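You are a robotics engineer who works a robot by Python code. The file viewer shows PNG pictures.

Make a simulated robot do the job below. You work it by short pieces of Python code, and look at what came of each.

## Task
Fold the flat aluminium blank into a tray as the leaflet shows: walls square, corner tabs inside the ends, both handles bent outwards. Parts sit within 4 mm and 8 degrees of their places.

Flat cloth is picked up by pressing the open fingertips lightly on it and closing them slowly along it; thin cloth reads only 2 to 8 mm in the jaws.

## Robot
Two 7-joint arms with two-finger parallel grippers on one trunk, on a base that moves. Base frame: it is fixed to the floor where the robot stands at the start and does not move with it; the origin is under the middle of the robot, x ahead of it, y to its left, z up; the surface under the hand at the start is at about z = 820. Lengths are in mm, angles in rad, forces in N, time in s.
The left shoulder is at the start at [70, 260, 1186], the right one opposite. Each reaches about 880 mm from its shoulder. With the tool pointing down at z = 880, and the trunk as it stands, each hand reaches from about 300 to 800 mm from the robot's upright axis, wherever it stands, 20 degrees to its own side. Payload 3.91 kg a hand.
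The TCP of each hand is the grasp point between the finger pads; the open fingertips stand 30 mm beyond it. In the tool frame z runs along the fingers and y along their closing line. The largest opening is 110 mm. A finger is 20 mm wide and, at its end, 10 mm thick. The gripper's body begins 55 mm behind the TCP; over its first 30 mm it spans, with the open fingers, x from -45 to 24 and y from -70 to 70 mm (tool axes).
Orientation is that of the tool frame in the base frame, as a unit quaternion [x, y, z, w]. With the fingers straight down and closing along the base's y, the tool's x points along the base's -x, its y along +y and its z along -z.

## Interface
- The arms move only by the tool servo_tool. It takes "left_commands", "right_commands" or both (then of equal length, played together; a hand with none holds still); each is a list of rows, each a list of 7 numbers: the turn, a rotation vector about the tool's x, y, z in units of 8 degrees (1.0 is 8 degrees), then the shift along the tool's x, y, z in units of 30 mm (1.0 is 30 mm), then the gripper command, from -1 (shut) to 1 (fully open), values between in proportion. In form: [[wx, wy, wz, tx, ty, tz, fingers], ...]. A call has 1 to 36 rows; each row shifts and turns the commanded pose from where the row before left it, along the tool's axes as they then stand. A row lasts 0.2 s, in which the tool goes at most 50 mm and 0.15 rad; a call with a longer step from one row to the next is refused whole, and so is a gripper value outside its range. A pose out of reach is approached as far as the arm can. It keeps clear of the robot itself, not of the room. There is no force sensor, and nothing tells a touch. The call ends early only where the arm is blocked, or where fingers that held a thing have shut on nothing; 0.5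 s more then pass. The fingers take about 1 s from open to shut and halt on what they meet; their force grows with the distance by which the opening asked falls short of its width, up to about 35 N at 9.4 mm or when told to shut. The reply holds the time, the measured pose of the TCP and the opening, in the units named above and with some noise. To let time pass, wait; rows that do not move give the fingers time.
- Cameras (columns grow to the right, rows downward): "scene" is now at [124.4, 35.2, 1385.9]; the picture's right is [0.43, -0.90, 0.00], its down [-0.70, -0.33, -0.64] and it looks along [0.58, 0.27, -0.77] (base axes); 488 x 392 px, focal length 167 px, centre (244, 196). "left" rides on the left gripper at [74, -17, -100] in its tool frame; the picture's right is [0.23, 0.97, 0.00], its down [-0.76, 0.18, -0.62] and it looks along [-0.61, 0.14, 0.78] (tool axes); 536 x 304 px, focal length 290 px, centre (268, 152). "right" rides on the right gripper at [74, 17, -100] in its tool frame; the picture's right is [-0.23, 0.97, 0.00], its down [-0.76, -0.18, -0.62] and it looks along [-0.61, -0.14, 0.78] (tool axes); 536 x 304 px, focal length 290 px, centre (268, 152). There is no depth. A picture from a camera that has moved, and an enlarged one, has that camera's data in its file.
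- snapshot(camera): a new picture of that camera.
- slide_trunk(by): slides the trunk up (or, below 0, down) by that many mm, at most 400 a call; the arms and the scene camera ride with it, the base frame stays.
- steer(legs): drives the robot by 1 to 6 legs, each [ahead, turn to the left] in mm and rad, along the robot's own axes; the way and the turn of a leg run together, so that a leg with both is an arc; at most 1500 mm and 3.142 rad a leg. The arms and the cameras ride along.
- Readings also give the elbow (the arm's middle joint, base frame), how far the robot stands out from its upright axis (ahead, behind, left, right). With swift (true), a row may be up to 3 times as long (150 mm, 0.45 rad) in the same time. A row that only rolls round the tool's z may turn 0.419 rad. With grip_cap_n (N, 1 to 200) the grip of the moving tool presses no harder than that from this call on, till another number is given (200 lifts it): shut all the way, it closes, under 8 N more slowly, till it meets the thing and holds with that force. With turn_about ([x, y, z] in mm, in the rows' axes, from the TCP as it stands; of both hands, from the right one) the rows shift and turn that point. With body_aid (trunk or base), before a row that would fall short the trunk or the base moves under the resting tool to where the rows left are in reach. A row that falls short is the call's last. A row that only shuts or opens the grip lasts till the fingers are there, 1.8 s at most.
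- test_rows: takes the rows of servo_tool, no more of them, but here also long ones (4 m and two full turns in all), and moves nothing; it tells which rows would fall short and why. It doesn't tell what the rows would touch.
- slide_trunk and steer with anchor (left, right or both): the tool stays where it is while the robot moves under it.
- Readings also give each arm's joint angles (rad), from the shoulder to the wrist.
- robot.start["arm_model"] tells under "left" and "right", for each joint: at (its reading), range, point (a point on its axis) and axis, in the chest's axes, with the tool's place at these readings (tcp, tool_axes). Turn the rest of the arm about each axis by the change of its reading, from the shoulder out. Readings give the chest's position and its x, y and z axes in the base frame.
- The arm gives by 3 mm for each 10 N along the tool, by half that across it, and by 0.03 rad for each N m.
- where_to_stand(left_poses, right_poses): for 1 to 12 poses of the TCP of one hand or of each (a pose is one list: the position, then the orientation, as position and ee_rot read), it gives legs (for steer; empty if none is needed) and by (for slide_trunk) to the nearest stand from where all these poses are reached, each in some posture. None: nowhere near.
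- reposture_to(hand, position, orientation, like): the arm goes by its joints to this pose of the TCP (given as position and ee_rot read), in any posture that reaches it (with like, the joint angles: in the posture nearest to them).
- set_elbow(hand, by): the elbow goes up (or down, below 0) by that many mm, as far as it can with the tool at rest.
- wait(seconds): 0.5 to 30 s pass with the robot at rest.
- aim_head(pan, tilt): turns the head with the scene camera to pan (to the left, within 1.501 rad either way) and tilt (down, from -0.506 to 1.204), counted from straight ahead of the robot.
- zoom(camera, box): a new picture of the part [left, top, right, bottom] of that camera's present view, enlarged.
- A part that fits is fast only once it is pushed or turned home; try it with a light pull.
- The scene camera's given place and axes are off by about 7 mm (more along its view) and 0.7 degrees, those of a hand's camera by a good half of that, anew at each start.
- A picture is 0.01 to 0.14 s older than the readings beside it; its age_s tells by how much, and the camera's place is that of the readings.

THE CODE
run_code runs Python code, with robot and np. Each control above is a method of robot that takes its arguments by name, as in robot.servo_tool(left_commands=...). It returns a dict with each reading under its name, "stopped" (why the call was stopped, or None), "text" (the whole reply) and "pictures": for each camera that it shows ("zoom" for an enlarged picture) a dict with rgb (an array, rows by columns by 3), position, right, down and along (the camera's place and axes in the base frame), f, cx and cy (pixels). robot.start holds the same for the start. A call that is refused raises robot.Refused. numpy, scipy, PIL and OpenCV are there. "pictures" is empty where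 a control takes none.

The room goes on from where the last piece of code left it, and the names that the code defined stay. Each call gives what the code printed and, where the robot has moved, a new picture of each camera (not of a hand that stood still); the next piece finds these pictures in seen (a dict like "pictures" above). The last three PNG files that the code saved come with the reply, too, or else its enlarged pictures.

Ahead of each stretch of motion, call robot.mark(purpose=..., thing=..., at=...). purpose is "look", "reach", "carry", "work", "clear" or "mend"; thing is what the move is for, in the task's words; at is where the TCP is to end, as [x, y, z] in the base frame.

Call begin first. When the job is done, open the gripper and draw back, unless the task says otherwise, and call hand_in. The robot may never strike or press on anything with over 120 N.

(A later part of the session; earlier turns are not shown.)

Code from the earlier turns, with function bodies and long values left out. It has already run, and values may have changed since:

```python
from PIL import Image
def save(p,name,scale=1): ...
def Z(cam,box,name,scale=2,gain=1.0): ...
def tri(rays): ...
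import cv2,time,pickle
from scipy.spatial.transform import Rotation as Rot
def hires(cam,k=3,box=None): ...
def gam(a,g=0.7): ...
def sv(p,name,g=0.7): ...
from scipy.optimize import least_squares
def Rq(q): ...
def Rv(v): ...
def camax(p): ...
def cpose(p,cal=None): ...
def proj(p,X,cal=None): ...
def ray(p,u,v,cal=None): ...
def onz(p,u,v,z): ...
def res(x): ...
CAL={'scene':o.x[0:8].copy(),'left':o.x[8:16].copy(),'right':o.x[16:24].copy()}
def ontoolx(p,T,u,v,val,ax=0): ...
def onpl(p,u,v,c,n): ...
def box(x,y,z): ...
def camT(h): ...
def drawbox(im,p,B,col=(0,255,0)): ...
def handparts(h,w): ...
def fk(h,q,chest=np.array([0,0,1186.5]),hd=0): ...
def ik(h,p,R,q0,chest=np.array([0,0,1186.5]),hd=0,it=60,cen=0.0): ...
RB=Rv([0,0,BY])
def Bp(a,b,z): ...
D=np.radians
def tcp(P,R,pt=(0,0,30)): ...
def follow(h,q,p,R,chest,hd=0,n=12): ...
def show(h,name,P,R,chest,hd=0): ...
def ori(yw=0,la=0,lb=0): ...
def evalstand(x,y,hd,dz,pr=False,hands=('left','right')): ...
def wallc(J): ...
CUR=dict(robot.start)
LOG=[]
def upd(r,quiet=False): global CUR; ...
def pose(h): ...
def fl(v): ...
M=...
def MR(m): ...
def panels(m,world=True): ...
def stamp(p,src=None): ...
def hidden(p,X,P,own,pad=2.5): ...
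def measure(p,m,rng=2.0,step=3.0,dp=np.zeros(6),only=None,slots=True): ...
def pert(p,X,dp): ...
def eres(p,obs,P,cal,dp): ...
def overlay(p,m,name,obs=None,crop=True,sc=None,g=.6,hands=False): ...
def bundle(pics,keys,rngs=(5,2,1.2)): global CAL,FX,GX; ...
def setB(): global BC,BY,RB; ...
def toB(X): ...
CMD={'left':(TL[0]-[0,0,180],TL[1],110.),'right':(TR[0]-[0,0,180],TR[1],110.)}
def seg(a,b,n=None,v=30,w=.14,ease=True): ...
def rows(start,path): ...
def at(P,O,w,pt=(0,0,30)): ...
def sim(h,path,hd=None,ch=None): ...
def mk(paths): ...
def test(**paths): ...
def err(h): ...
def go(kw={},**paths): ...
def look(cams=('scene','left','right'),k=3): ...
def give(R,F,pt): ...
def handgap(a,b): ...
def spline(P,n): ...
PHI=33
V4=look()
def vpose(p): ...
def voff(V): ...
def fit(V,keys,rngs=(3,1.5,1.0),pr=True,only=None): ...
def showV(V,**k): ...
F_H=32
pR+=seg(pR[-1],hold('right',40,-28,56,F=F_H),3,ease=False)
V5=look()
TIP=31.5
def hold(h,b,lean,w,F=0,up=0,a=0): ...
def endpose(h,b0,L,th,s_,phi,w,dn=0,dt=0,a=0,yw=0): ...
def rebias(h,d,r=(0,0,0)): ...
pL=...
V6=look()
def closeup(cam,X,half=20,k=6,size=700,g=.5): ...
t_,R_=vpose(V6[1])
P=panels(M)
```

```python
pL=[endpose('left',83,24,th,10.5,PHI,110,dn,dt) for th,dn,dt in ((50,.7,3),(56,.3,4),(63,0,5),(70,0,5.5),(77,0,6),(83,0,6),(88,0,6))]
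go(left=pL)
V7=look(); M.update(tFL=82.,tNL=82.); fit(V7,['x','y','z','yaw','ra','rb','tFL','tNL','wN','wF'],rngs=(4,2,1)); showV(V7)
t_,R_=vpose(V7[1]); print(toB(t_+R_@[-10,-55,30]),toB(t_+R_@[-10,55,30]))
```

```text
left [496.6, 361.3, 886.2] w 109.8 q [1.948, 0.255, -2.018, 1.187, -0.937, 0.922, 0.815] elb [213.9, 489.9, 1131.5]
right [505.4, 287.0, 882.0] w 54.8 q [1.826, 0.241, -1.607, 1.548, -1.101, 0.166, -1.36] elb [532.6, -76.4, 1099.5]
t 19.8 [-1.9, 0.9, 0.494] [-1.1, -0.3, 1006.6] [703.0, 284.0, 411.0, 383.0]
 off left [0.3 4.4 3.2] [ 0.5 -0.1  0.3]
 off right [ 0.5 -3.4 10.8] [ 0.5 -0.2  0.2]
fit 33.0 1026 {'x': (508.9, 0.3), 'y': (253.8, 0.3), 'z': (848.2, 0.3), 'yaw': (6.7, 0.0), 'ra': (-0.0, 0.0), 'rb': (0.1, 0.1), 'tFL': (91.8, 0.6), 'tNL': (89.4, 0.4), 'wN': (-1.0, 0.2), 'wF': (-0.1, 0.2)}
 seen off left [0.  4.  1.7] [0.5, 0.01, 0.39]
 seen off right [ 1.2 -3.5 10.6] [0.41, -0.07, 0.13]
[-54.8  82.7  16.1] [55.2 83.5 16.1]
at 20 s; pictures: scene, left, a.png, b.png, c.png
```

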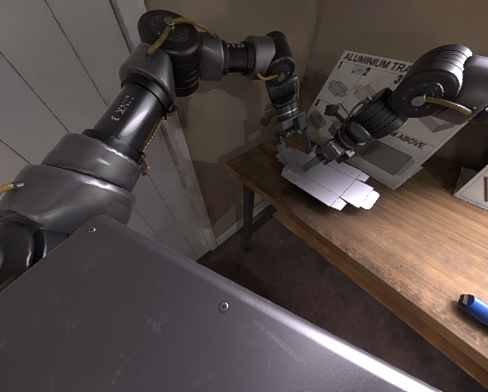

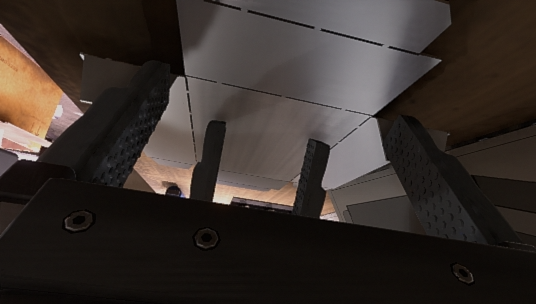

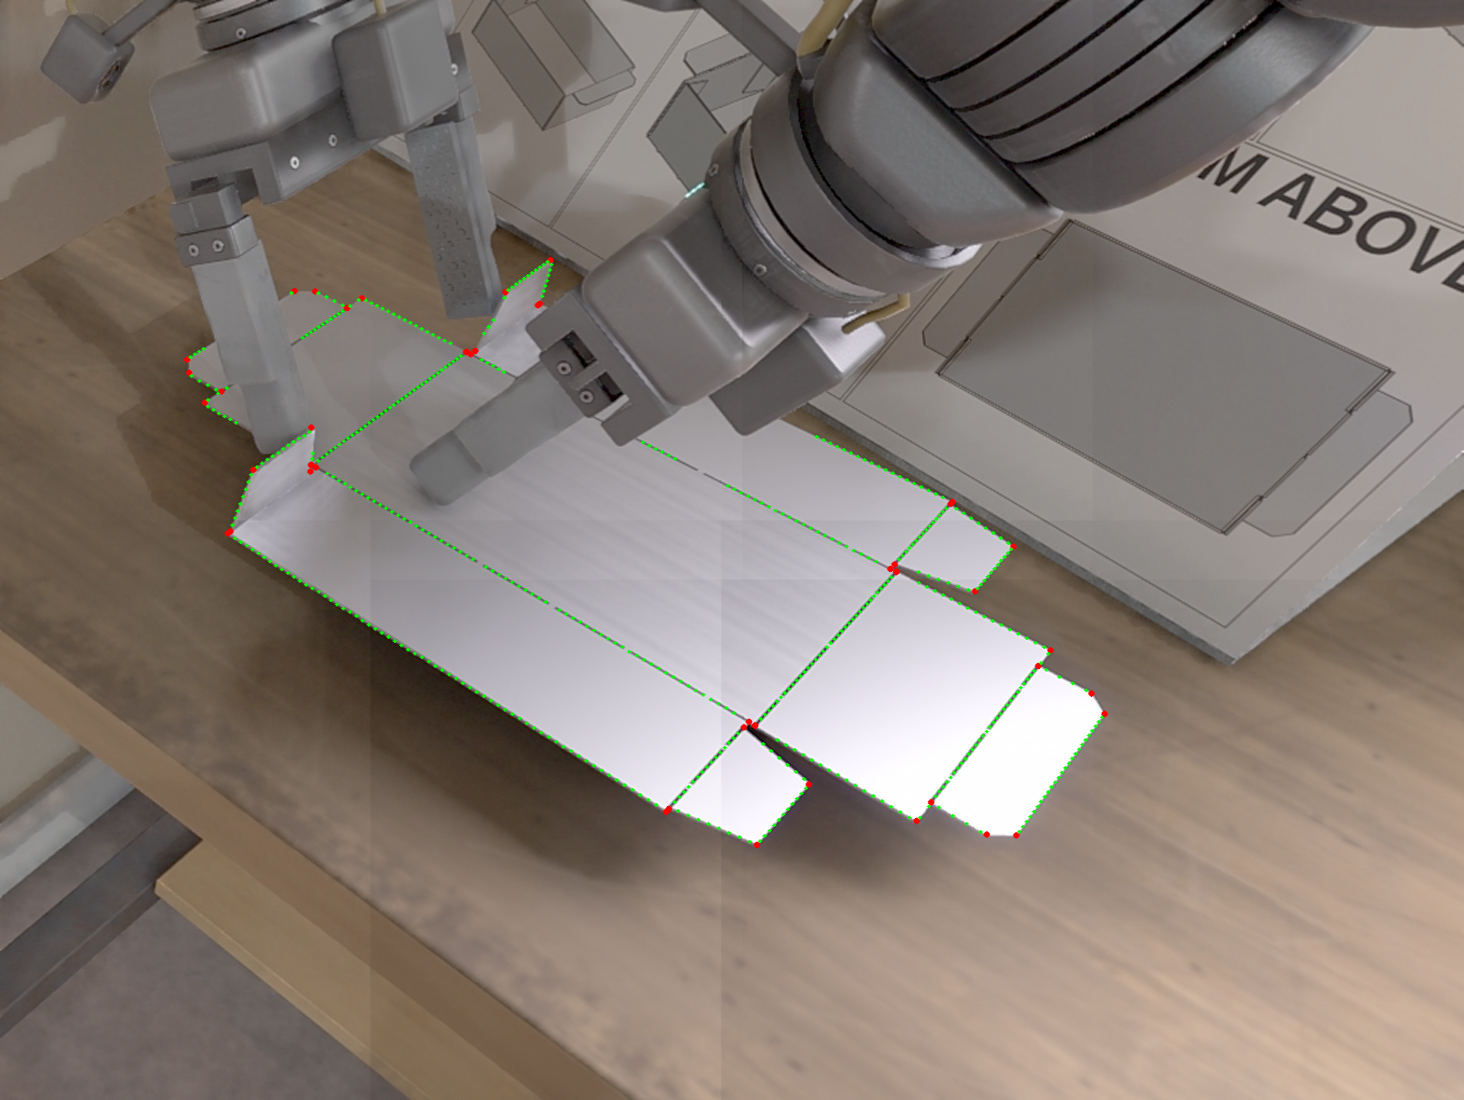

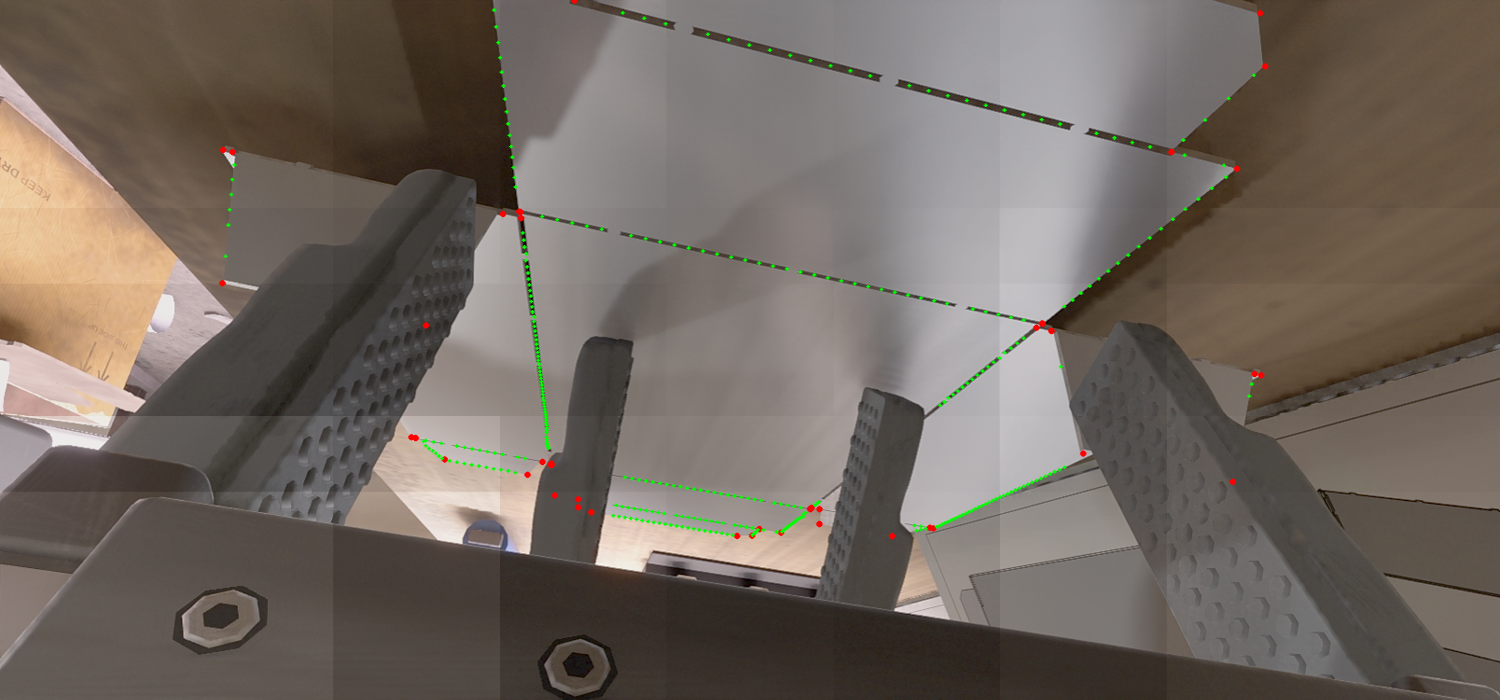

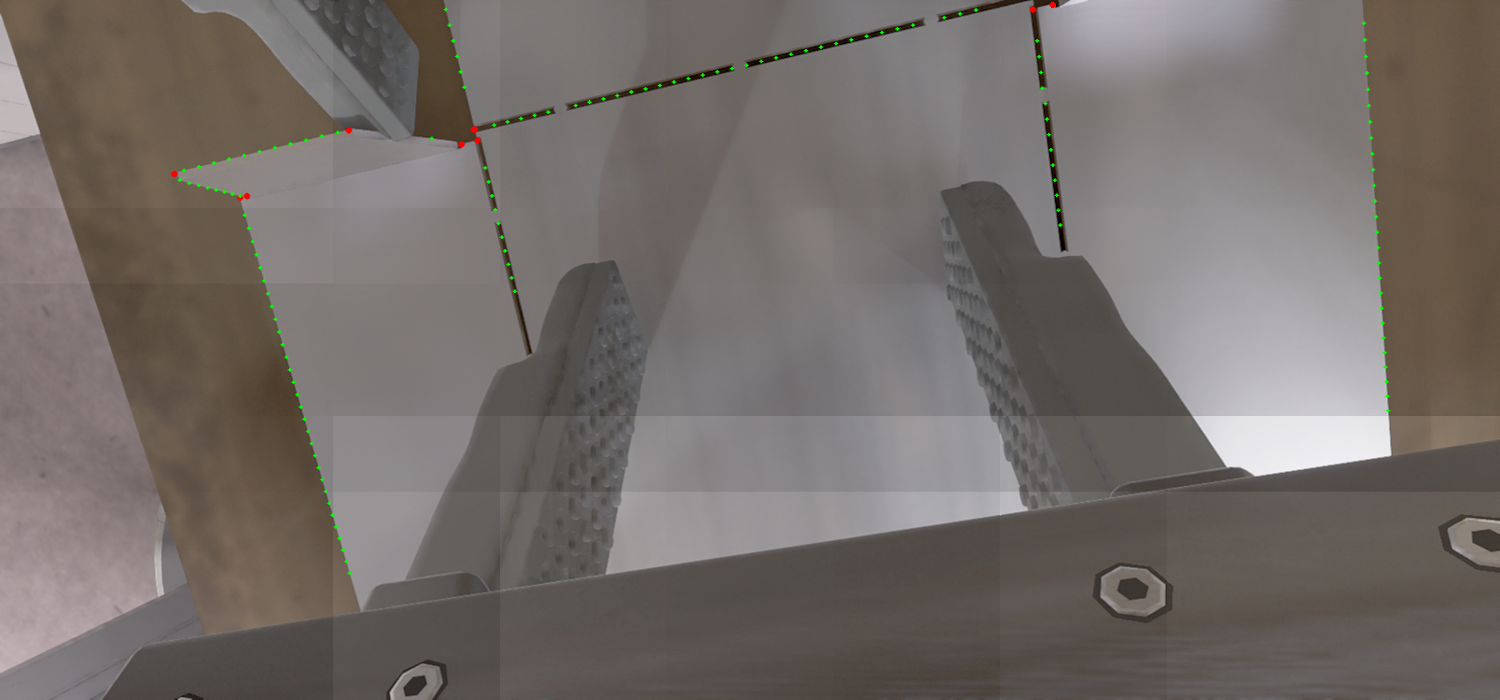

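```python
pL=[endpose('left',83,24,88,10.3,PHI,110,0,7.6,yw=.3)]*2
go(left=pL)
V8=look(); M.update(tFL=96.,tNL=95.); fit(V8,['x','y','z','yaw','tFL','tNL','wN','wF'],rngs=(2,1))
pL=seg(CMD['left'],endpose('left',83,24,90,8,PHI,110,0,-7,yw=.3),3)
robot.mark(purpose='clear',thing='left corner tabs',at=fl(pL[-1][0]))
go(left=pL)
V9=look(); M.update(tFL=92.,tNL=91.); fit(V9,['x','y','z','yaw','tFL','tNL','wN','wF'],rngs=(3,1.5,1)); showV(V9)
```

```text
left [497.0, 359.0, 886.5] w 109.8 q [1.946, 0.255, -2.014, 1.189, -0.935, 0.92, 0.817] elb [214.2, 489.2, 1130.4]
right [505.4, 287.0, 882.0] w 54.8 q [1.826, 0.241, -1.607, 1.548, -1.101, 0.166, -1.36] elb [532.6, -76.4, 1099.5]
t 20.5 [-1.9, 0.9, 0.494] [-1.4, -0.5, 1006.3] [703.0, 284.0, 411.0, 383.0]
 off left [0.6 3.6 3.3] [ 0.4 -0.1  0.1]
 off right [ 0.5 -3.4 10.8] [ 0.5 -0.2  0.2]
fit 35.8 1016 {'x': (508.9, 0.3), 'y': (253.8, 0.3), 'z': (848.3, 0.3), 'yaw': (6.7, 0.0), 'tFL': (98.3, 0.5), 'tNL': (95.9, 0.4), 'wN': (-1.1, 0.1), 'wF': (-0.1, 0.1)}
 seen off left [0.2 3.9 1.3] [0.41, -0.05, 0.03]
 seen off right [ 1.2 -3.4 10.7] [0.41, -0.08, 0.14]
left [495.3, 371.5, 885.6] w 109.9 q [1.95, 0.265, -2.032, 1.175, -0.937, 0.939, 0.791] elb [213.6, 494.9, 1133.1]
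right [505.4, 286.9, 882.0] w 54.8 q [1.824, 0.241, -1.607, 1.548, -1.1, 0.164, -1.36] elb [532.6, -76.4, 1099.5]
t 21.8 [-1.9, 0.9, 0.494] [-0.0, -0.4, 1006.6] [707.0, 284.0, 415.0, 383.0]
 off left [0.4 2.1 0.3] [ 0.3 -0.1 -0.1]
 off right [ 0.5 -3.5 10.8] [ 0.5 -0.2  0.2]
fit 25.2 960 {'x': (508.7, 0.3), 'y': (254.1, 0.3), 'z': (848.4, 0.3), 'yaw': (6.7, 0.0), 'tFL': (88.8, 1.6), 'tNL': (85.3, 1.3), 'wN': (-1.1, 0.1), 'wF': (-0.1, 0.1)}
 seen off left [-0.6  1.1 -0.2] [0.27, -0.1, -0.09]
 seen off right [ 1.  -3.3 10.7] [0.6, -0.12, 0.1]
at 22 s; pictures: scene, left, a.png, b.png, c.png
```

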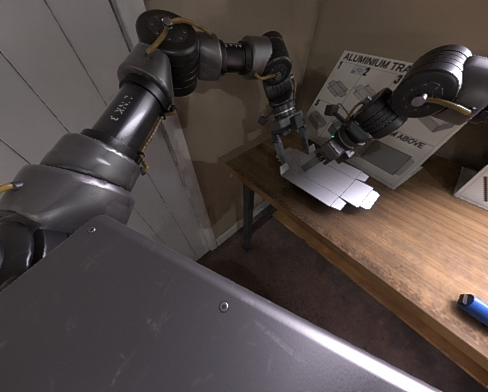

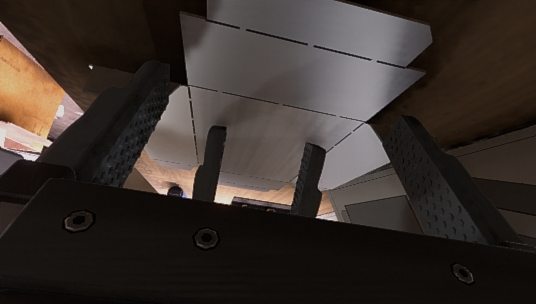

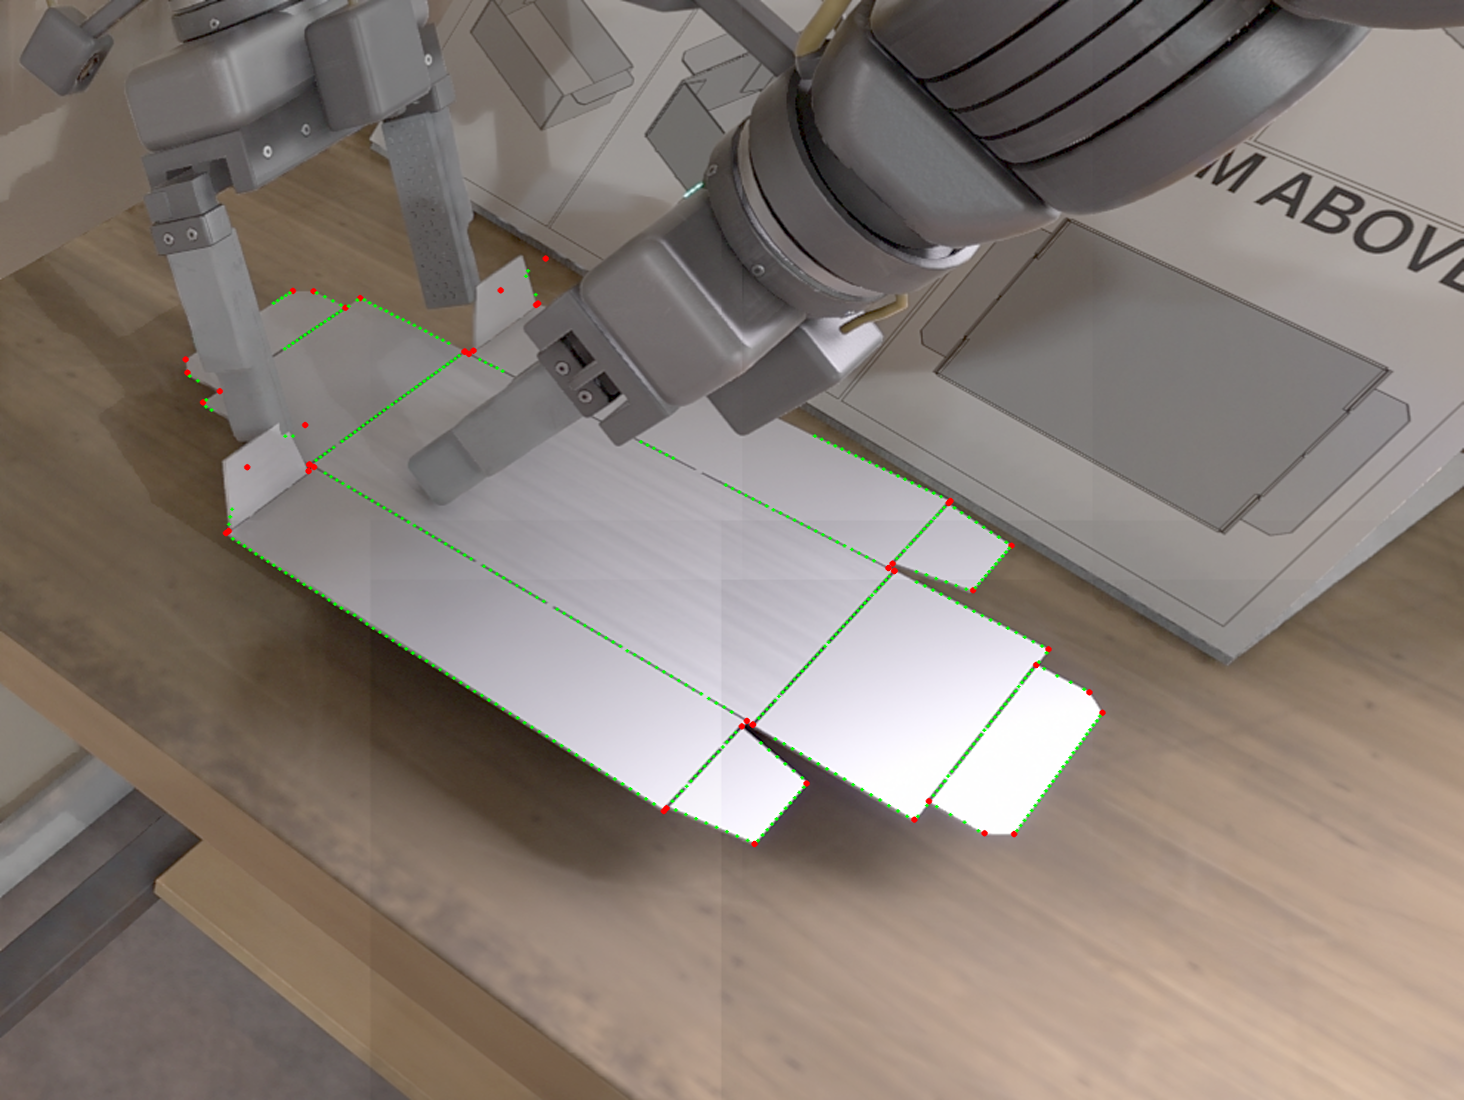

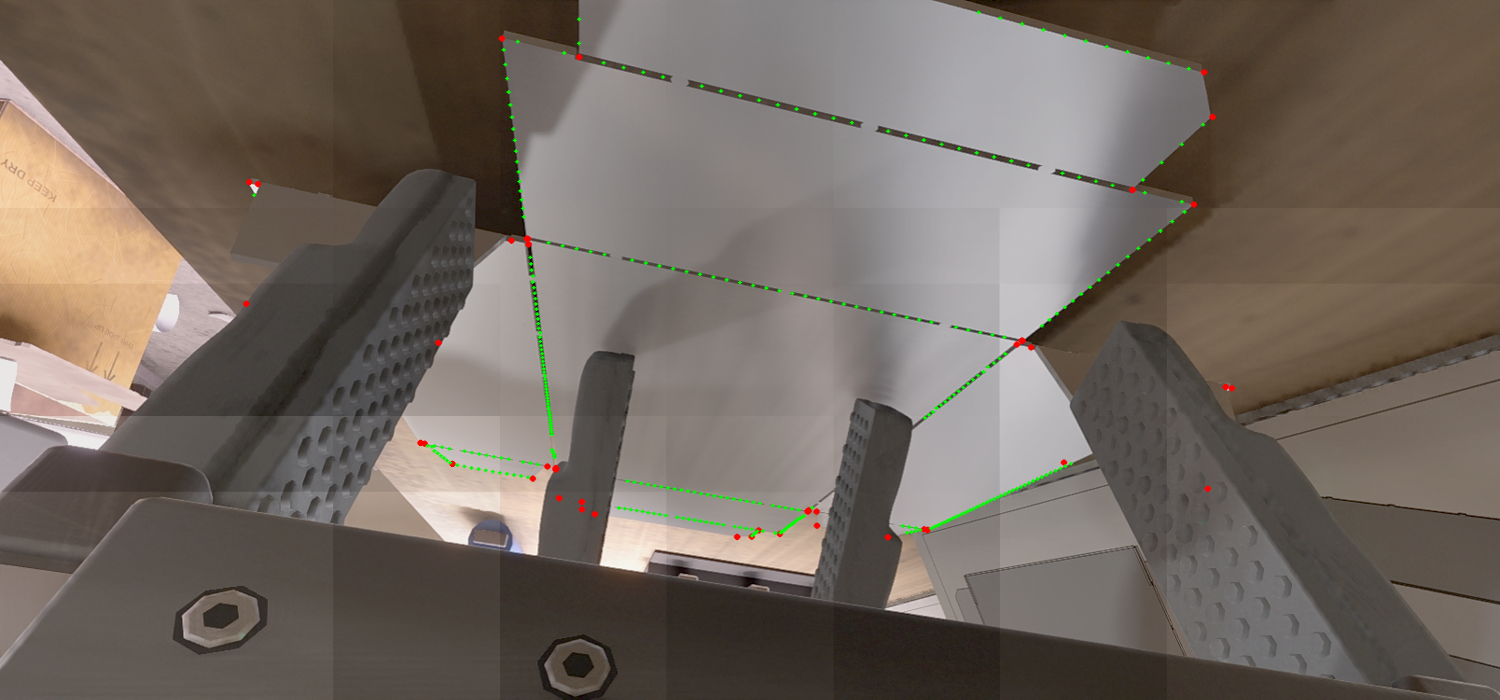

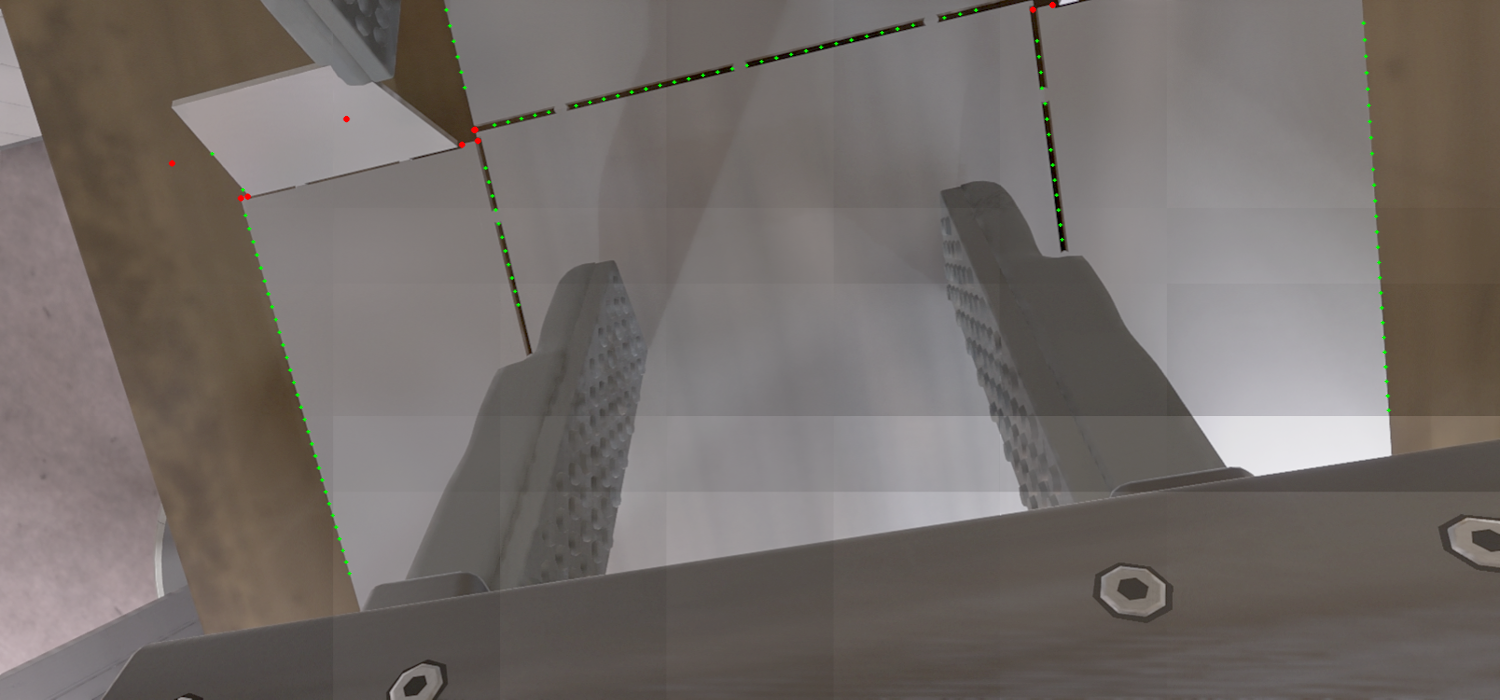

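```python
M.update(tFL=65.,tNL=64.); fit(V9,['x','y','z','yaw','tFL','tNL','wN','wF'],rngs=(3,1.5,1))
Image.fromarray(np.hstack([closeup('scene',Bp(-62,94,18),25),closeup('scene',Bp(62,94,18),25)])).save('a.png')
Image.fromarray(np.hstack([closeup('right',Bp(-60,88,18),14),closeup('left',Bp(58,94,15),20)])).save('b.png')
t_,R_=vpose(V9[1]); P=panels(M)
for n in ('tNL','tFL'): print(n,(P[n]-t_)@R_)
print(toB(t_+R_@[-10,-55,30]),toB(t_+R_@[-10,55,30]))
Image.fromarray(np.vstack([np.hstack([cv2.resize(gam(V[2]['rgb'][0:240,160:560],.5),None,fx=2,fy=2,interpolation=cv2.INTER_CUBIC) for V in pr_]) for pr_ in ((V6,V7),(V8,V9))])).save('c.png')
for L_ in LOG[-4:]: print(L_['text'][:200].replace('\n',' | '))
```

```text
fit 26.3 1020 {'x': (508.8, 0.3), 'y': (254.1, 0.3), 'z': (848.3, 0.3), 'yaw': (6.7, 0.0), 'tFL': (65.0, 0.7), 'tNL': (59.9, 0.6), 'wN': (-1.2, 0.1), 'wF': (-0.1, 0.1)}
 seen off left [-0.6  1.1 -0.3] [0.27, -0.11, -0.09]
 seen off right [ 1.1 -3.3 10.6] [0.6, -0.12, 0.12]
tNL [[ -8.8 -52.7  49.1]
 [ -9.8 -59.9  25.1]
 [ -9.4 -91.9  25.5]
 [ -8.3 -98.2  49.7]]
tFL [[ -8.9  53.7  49.5]
 [-12.1  60.7  25.7]
 [-12.1  92.7  25.9]
 [ -8.9  99.2  49.8]]
[-55.6  92.4  16.5] [54.4 92.8 16.7]
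t: 17.8 | left_position: [494.5, 374.0, 878.3] | left_ee_rot: [0.637, 0.719, -0.184, 0.209] | left_gripper_width: 109.4 | left_joint angles: [1.941, 0.265, -2.046, 1.173, -0.929, 0.932, 0.787] | left_elbow: [21
t: 19.8 | left_position: [496.6, 361.3, 886.2] | left_ee_rot: [0.637, 0.719, -0.185, 0.21] | left_gripper_width: 109.8 | left_joint angles: [1.948, 0.255, -2.018, 1.187, -0.937, 0.922, 0.815] | left_elbow: [213
t: 20.5 | left_position: [497.0, 359.0, 886.5] | left_ee_rot: [0.636, 0.719, -0.185, 0.211] | left_gripper_width: 109.8 | left_joint angles: [1.946, 0.255, -2.014, 1.189, -0.935, 0.92, 0.817] | left_elbow: [214
t: 21.8 | left_position: [495.3, 371.5, 885.6] | left_ee_rot: [0.637, 0.718, -0.186, 0.211] | left_gripper_width: 109.9 | left_joint angles: [1.95, 0.265, -2.032, 1.175, -0.937, 0.939, 0.791] | left_elbow: [213
at 22 s; pictures: a.png, b.png, c.png
```

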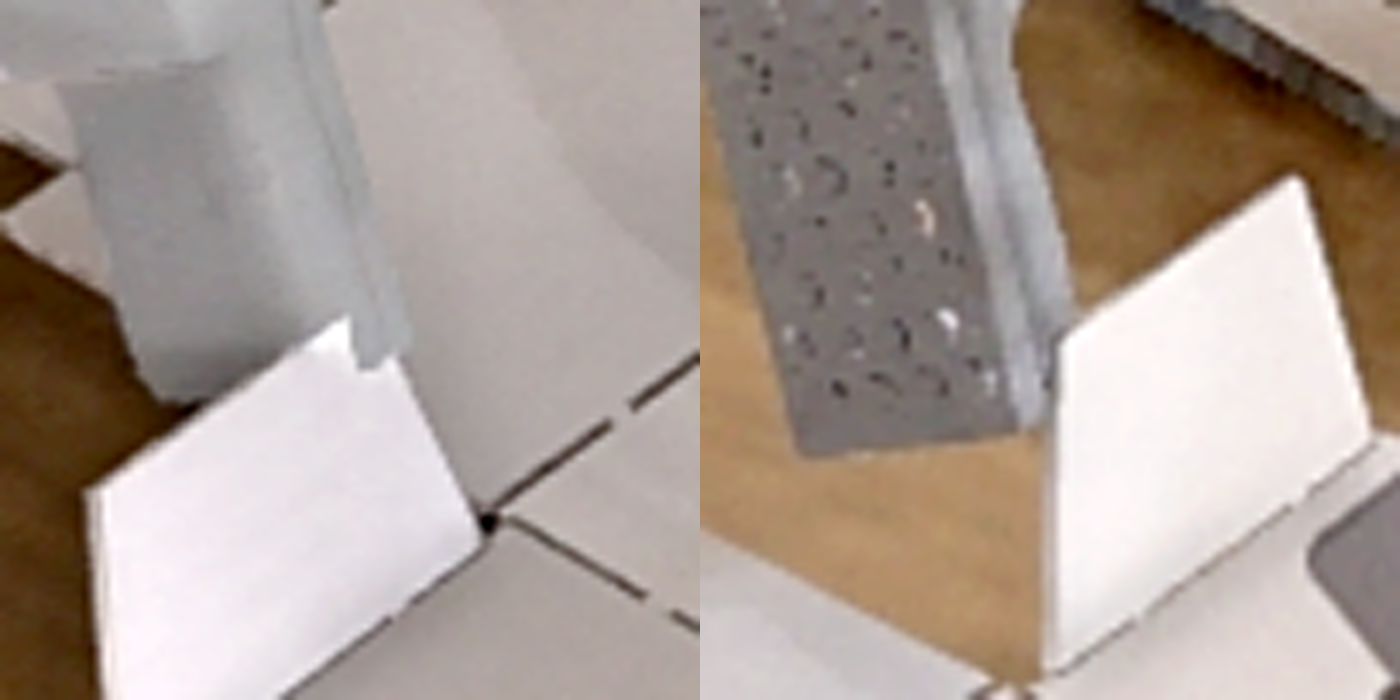

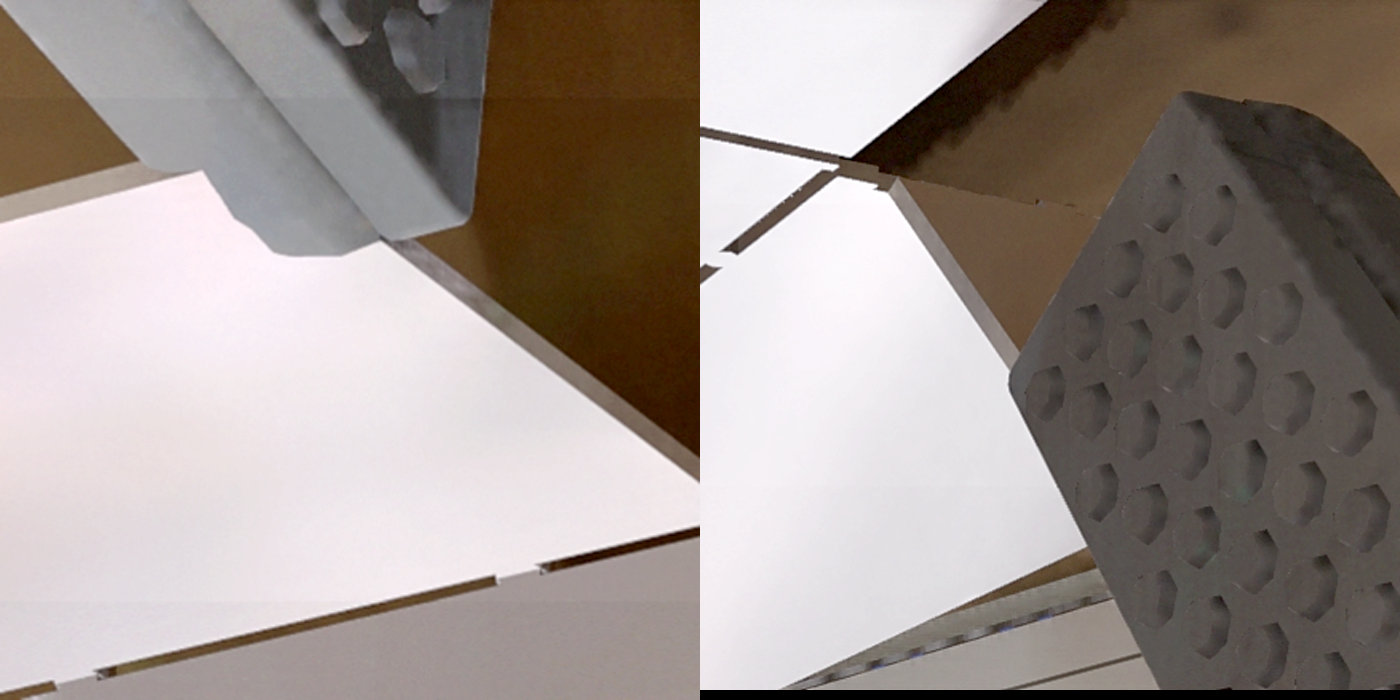

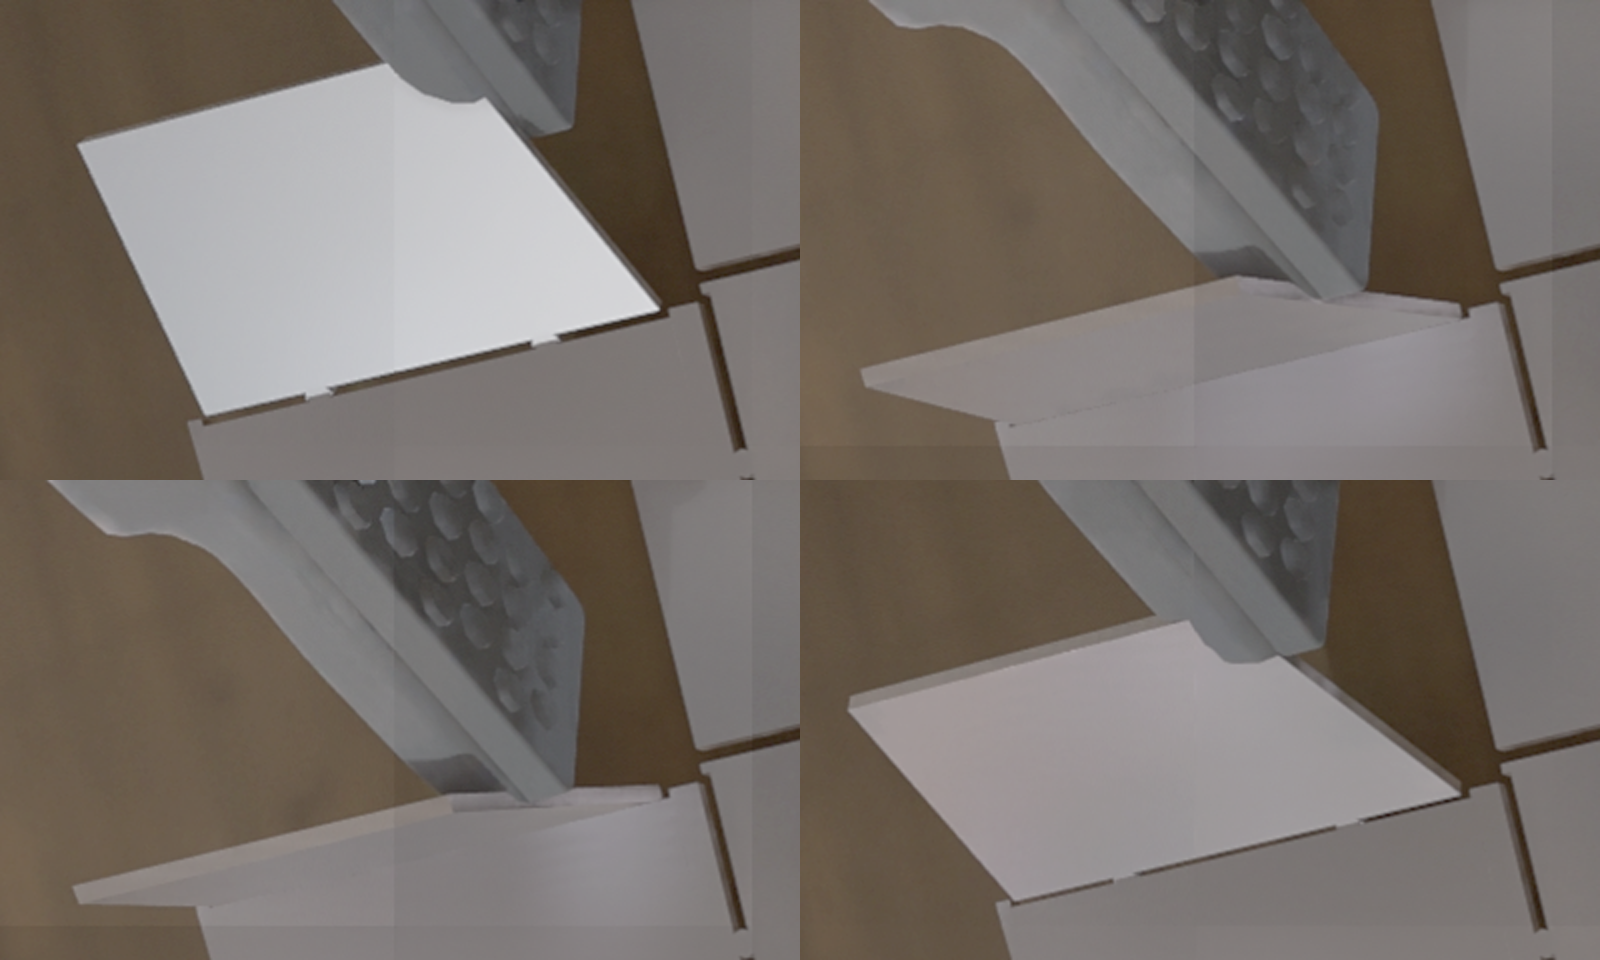

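```python
pL=[endpose('left',83,24,th,s_,PHI,110,0,dt,yw=.4) for th,s_,dt in ((68,8,2),(75,9.3,4.5),(82,10,6.5),(88,10.3,7.6),(88,10.3,7.6))]
robot.mark(purpose='work',thing='left corner tabs',at=fl(endpose('left',83,24,97,8,PHI,110)[0]))
go(left=pL)
V10=look(); M.update(tFL=97.,tNL=96.); fit(V10,['x','y','z','yaw','tFL','tNL','wN','wF'],rngs=(4,2,1))
ca=closeup('right',Bp(-60,83,18),14)
p_,R_,_=CMD['left']
pL=[(p_+RB@[0,1.5,0],R_,95),(p_+RB@[0,3.5,1],R_,80),(p_+RB@[0,5,2],R_,80)]
robot.mark(purpose='clear',thing='left corner tabs',at=fl(pL[-1][0]))
go(left=pL)
V11=look()
def scan(V,key,lo,hi,step=3,only=None):
    best=[]
    for v in np.arange(lo,hi+.1,step):
        m=dict(M); m[key]=v; n=0
        for p in V: n+=len(measure(p,m,1.2,step=2.5,dp=p.get('dp',np.zeros(6)),only=only or [key],slots=False))
        best.append((n,float(v)))
    best.sort(reverse=True); print(key,best[:4]); M[key]=best[0][1]
fit(V11,[],rngs=(3,1.2),pr=False)
for k in ('tFL','tNL'): scan(V11,k,0,110)
fit(V11,['x','y','z','yaw','tFL','tNL','wN','wF'],rngs=(2,1)); showV(V11)
Image.fromarray(np.hstack([ca,closeup('right',Bp(-60,83,18),14)])).save('b.png')
```

```text
left [494.9, 357.7, 887.3] w 109.9 q [1.943, 0.26, -2.002, 1.196, -0.944, 0.909, 0.827] elb [214.8, 491.9, 1129.6]
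right [505.3, 286.9, 882.0] w 54.8 q [1.826, 0.241, -1.607, 1.548, -1.101, 0.166, -1.36] elb [532.6, -76.4, 1099.5]
t 23.1 [-1.9, 0.9, 0.494] [-0.4, 0.0, 1006.7] [701.0, 284.0, 413.0, 383.0]
 off left [-1.6  2.6  4.1] [0.4 0.  0.5]
 off right [ 0.4 -3.5 10.8] [ 0.4 -0.2  0.2]
fit 30.5 1013 {'x': (508.7, 0.3), 'y': (254.1, 0.3), 'z': (848.2, 0.3), 'yaw': (6.7, 0.0), 'tFL': (97.0, 0.5), 'tNL': (98.8, 0.4), 'wN': (-2.6, 0.1), 'wF': (-0.0, 0.1)}
 seen off left [-0.8  4.   1.8] [0.41, 0.1, 0.55]
 seen off right [ 1.  -3.2 10.5] [0.41, -0.18, 0.14]
left [497.1, 359.3, 886.0] w 80.2 q [1.941, 0.264, -2.004, 1.192, -0.939, 0.915, 0.813] elb [211.5, 494.1, 1128.5]
right [505.4, 286.9, 882.0] w 54.8 q [1.824, 0.241, -1.607, 1.548, -1.1, 0.164, -1.36] elb [532.6, -76.4, 1099.5]
t 24.2 [-1.9, 0.9, 0.494] [-0.1, -0.5, 1006.6] [702.0, 284.0, 413.0, 383.0]
 off left [ 0.8 -1.1  0.8] [ 0.1 -0.4 -0.2]
 off right [ 0.5 -3.5 10.8] [ 0.5 -0.2  0.2]
tFL [(30, 48.0), (29, 54.0), (29, 51.0), (29, 45.0)]
tNL [(64, 51.0), (63, 54.0), (62, 48.0), (53, 57.0)]
fit 32.3 956 {'x': (508.9, 0.3), 'y': (253.8, 0.3), 'z': (848.4, 0.3), 'yaw': (6.7, 0.0), 'tFL': (51.2, 0.5), 'tNL': (51.7, 0.5), 'wN': (-0.9, 0.1), 'wF': (0.5, 0.1)}
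 seen off left [ 0.  -0.6 -0.3] [0.11, -0.31, 0.04]
 seen off right [ 1.2 -3.5 10.7] [0.58, -0.09, 0.17]
at 25 s; pictures: scene, left, a.png, c.png, b.png
```

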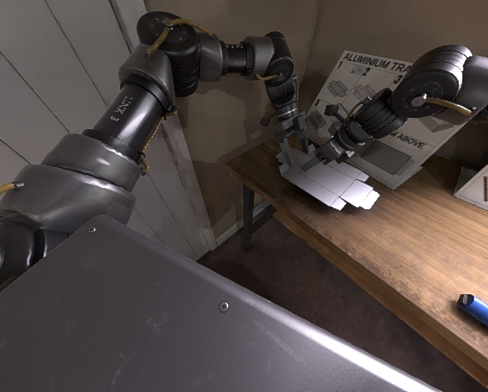

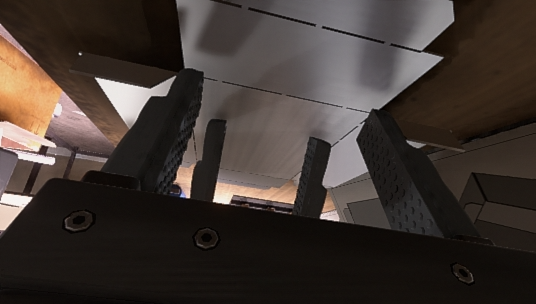

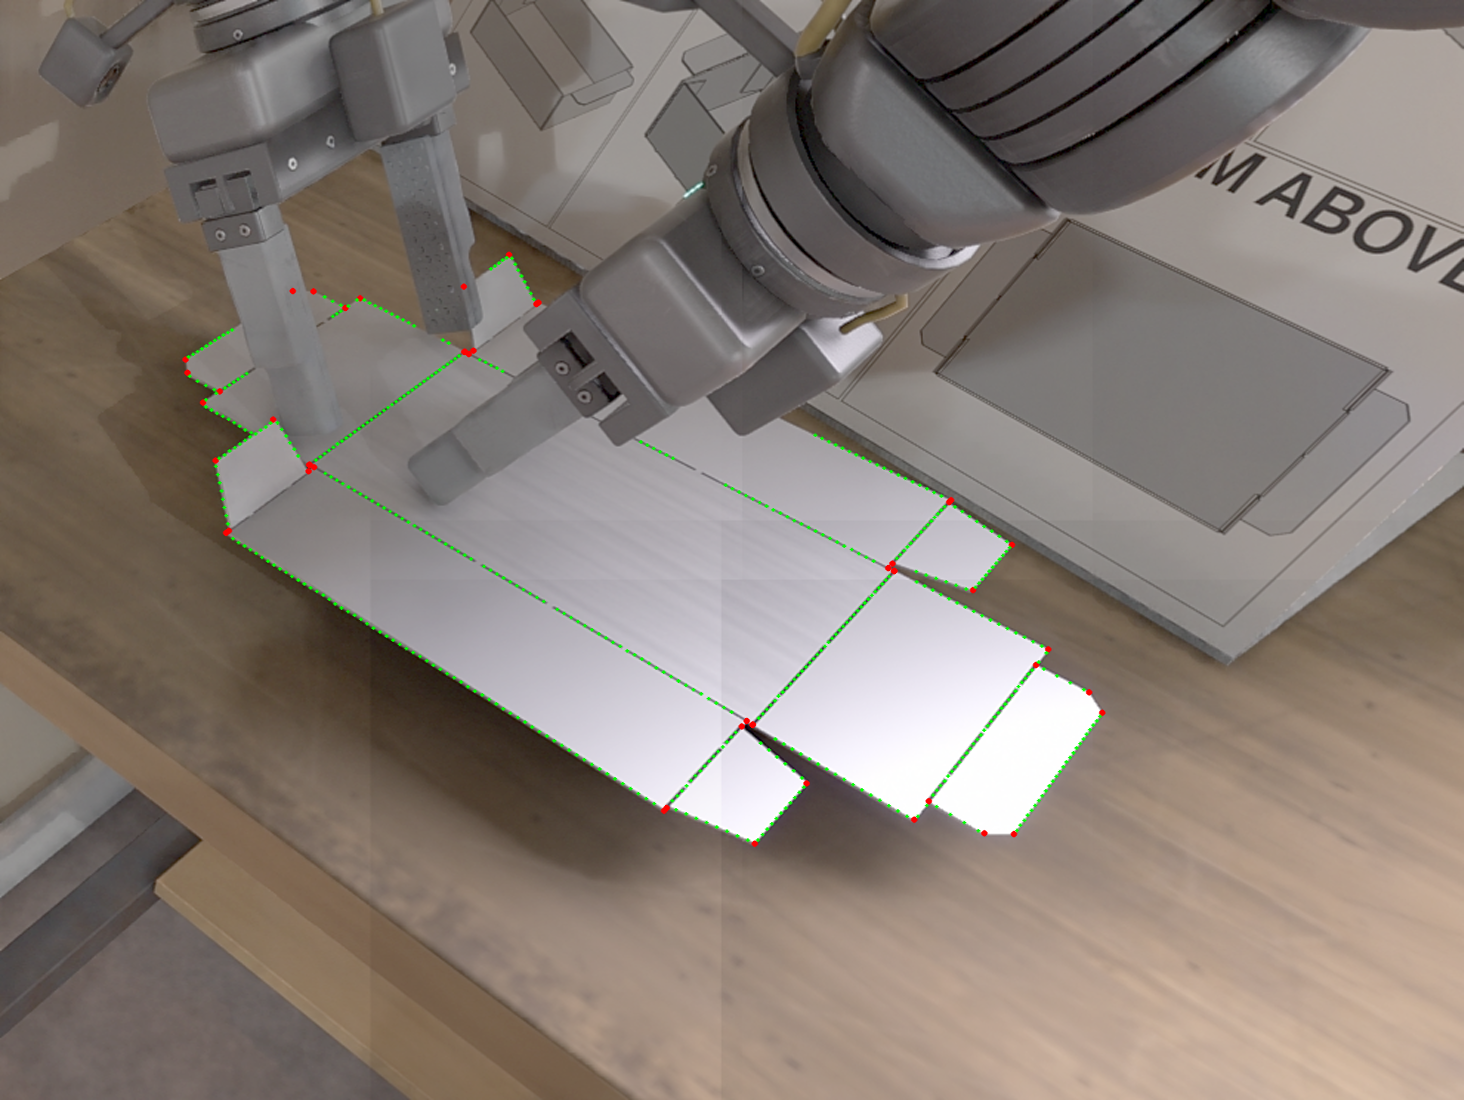

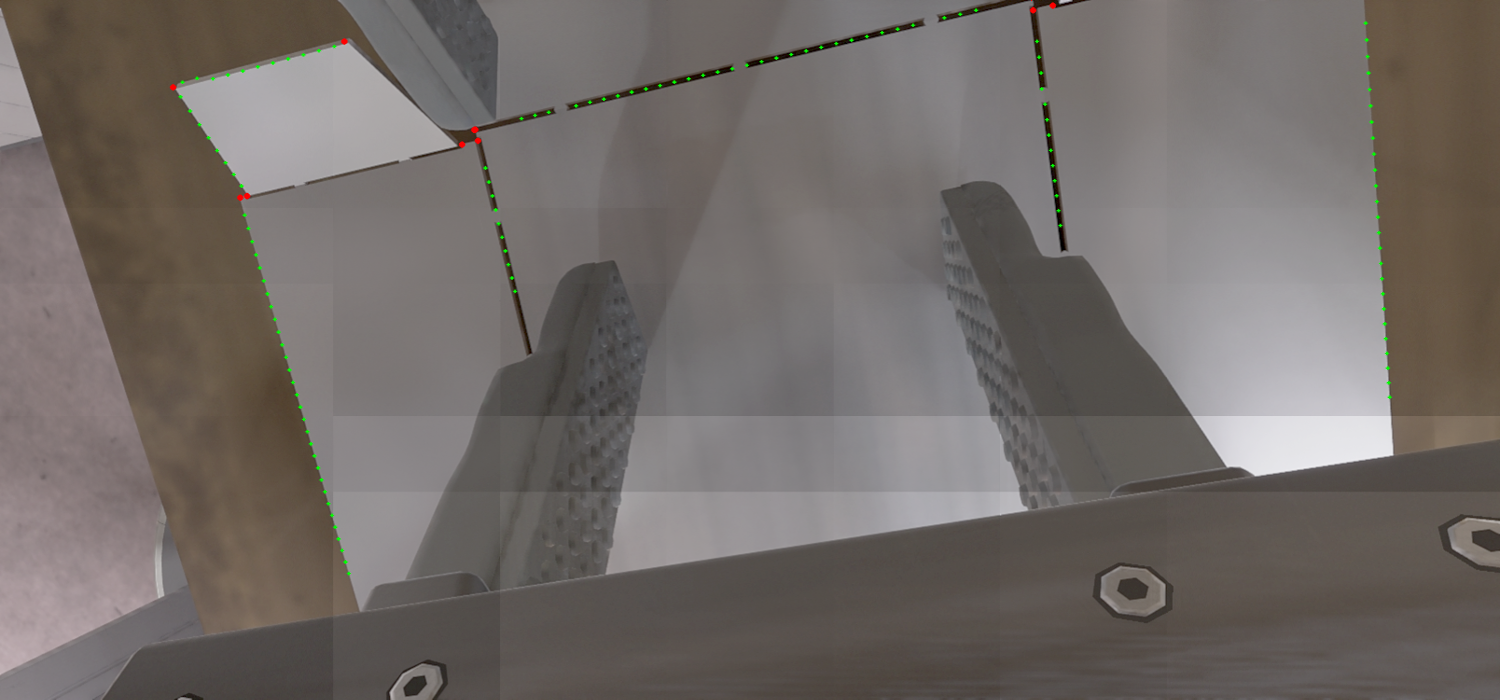

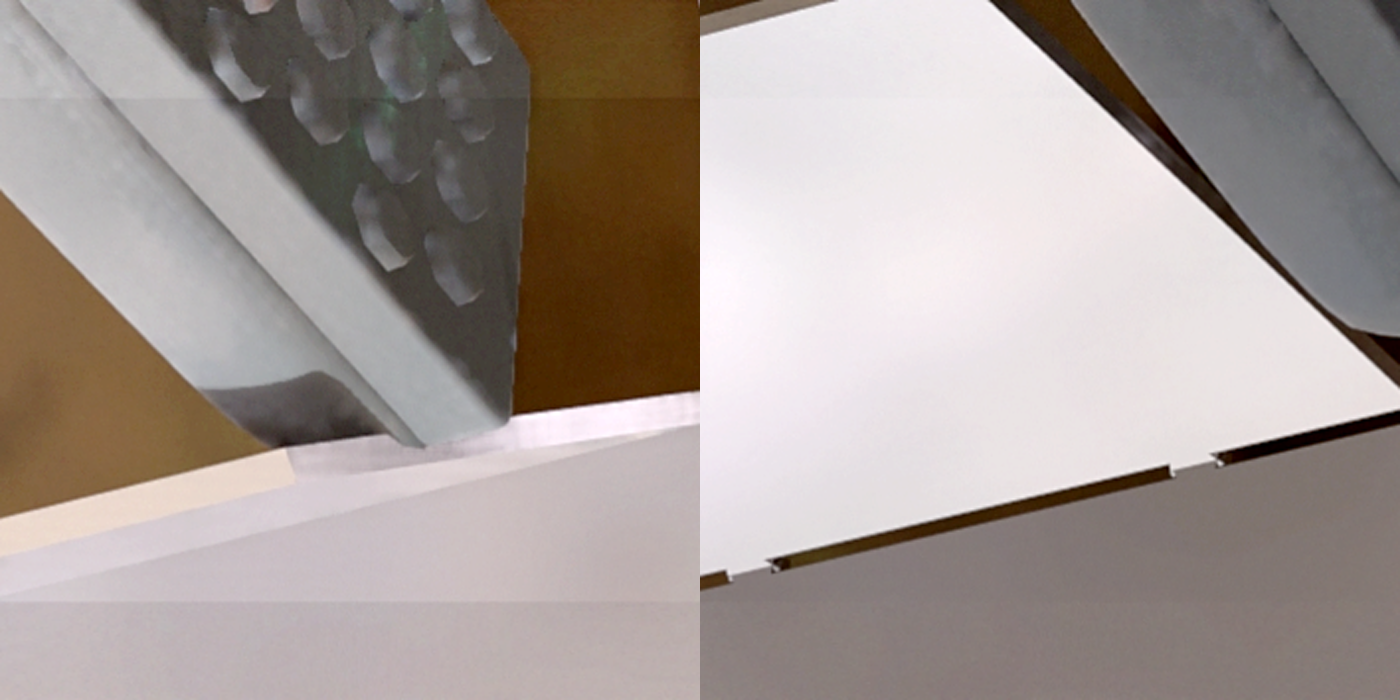

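```python
def loaded(h,b0,L,th,s_,phi,w,Mom,dt=0,**k):
    sg=1 if h=='left' else -1
    p,R,w=endpose(h,b0,L,th,s_,phi,w,0,dt,**k); r_=L if th<90-phi else L-s_; F=Mom/r_
    return (p+give(R,(0,-sg*F*np.sin(D(th)),F*np.cos(D(th))),(-10*sg,0,TIP if th>=90-phi else TIP-s_)),R,w)
def Tpose(h,b,v,phi,w):
    sg=1 if h=='left' else -1
    return at((0,sg*b,v),(-90,0,sg*phi),w,(-10*sg,0,TIP))
pL=[Tpose('left',90,15,PHI,80),Tpose('left',100,14,PHI,84),Tpose('left',101,13.5,PHI,110),Tpose('left',100,12.5,PHI,110),Tpose('left',99,12,PHI,110)]
robot.mark(purpose='reach',thing='left corner tabs',at=fl(pL[-1][0]))
go(left=pL)
pL=[loaded('left',83,24,th,8,PHI,110,2*min(140,140*max(0,th-51)/47),min(1,max(0,th-51)/47),yw=.25) for th in (52,62,74,86,98,110,120,128,132)]
print(handgap(pL[-1],hold('right',39,-28,56)))
assert CUR['left_gripper_width']>109
robot.mark(purpose='work',thing='left corner tabs',at=fl(endpose('left',83,24,137,8,PHI,110)[0]))
go(left=pL)
V12=look(); fit(V12,[],rngs=(3,1.2),pr=False)
for k in ('tFL','tNL'): scan(V12,k,50,150)
fit(V12,['x','y','z','yaw','tFL','tNL','wN','wF'],rngs=(2,1)); showV(V12)
t_,R_=vpose(V12[1]); print(toB(t_+R_@[-10,-55,30]),toB(t_+R_@[-10,55,30]))
```

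```text
left [493.9, 376.0, 884.3] w 110.0 q [1.943, 0.274, -2.035, 1.166, -0.939, 0.939, 0.771] elb [208.8, 496.5, 1125.8]
right [505.3, 286.9, 882.0] w 54.8 q [1.824, 0.241, -1.607, 1.548, -1.1, 0.164, -1.36] elb [532.6, -76.4, 1099.5]
t 25.8 [-1.9, 0.9, 0.494] [-0.1, -0.6, 1006.7] [709.0, 284.0, 419.0, 384.0]
 off left [-0.6 -1.6  2.7] [ 0.2 -0.5  0.3]
 off right [ 0.4 -3.5 10.8] [ 0.5 -0.2  0.2]
21.872232863937793
left [498.3, 348.9, 881.1] w 110.0 q [1.925, 0.258, -1.976, 1.204, -0.944, 0.885, 0.833] elb [214.5, 490.2, 1123.0]
right [505.3, 287.0, 882.0] w 54.8 q [1.824, 0.241, -1.607, 1.546, -1.101, 0.164, -1.36] elb [532.6, -76.4, 1099.5]
t 28.0 [-1.9, 0.9, 0.494] [-0.5, -0.2, 1006.7] [698.0, 284.0, 411.0, 383.0]
 off left [0.7 1.3 4.1] [-0.1 -0.2  0.3]
 off right [ 0.4 -3.4 10.8] [ 0.4 -0.3  0.1]
tFL [(19, 140.0), (18, 137.0), (17, 134.0), (16, 131.0)]
tNL [(46, 140.0), (46, 137.0), (45, 143.0), (44, 134.0)]
fit 28.5 986 {'x': (508.7, 0.3), 'y': (253.9, 0.3), 'z': (848.4, 0.3), 'yaw': (6.7, 0.0), 'tFL': (137.1, 0.7), 'tNL': (137.6, 0.4), 'wN': (-0.9, 0.1), 'wF': (0.3, 0.1)}
 seen off left [-0.1  2.5  3.3] [-0.11, -0.16, 0.47]
 seen off right [ 1.  -3.4 10.8] [0.51, -0.12, 0.18]
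[-54.9  71.3  11.9] [55.1 72.7 12.2]
at 28 s; pictures: scene, left, a.png, b.png, c.png
```

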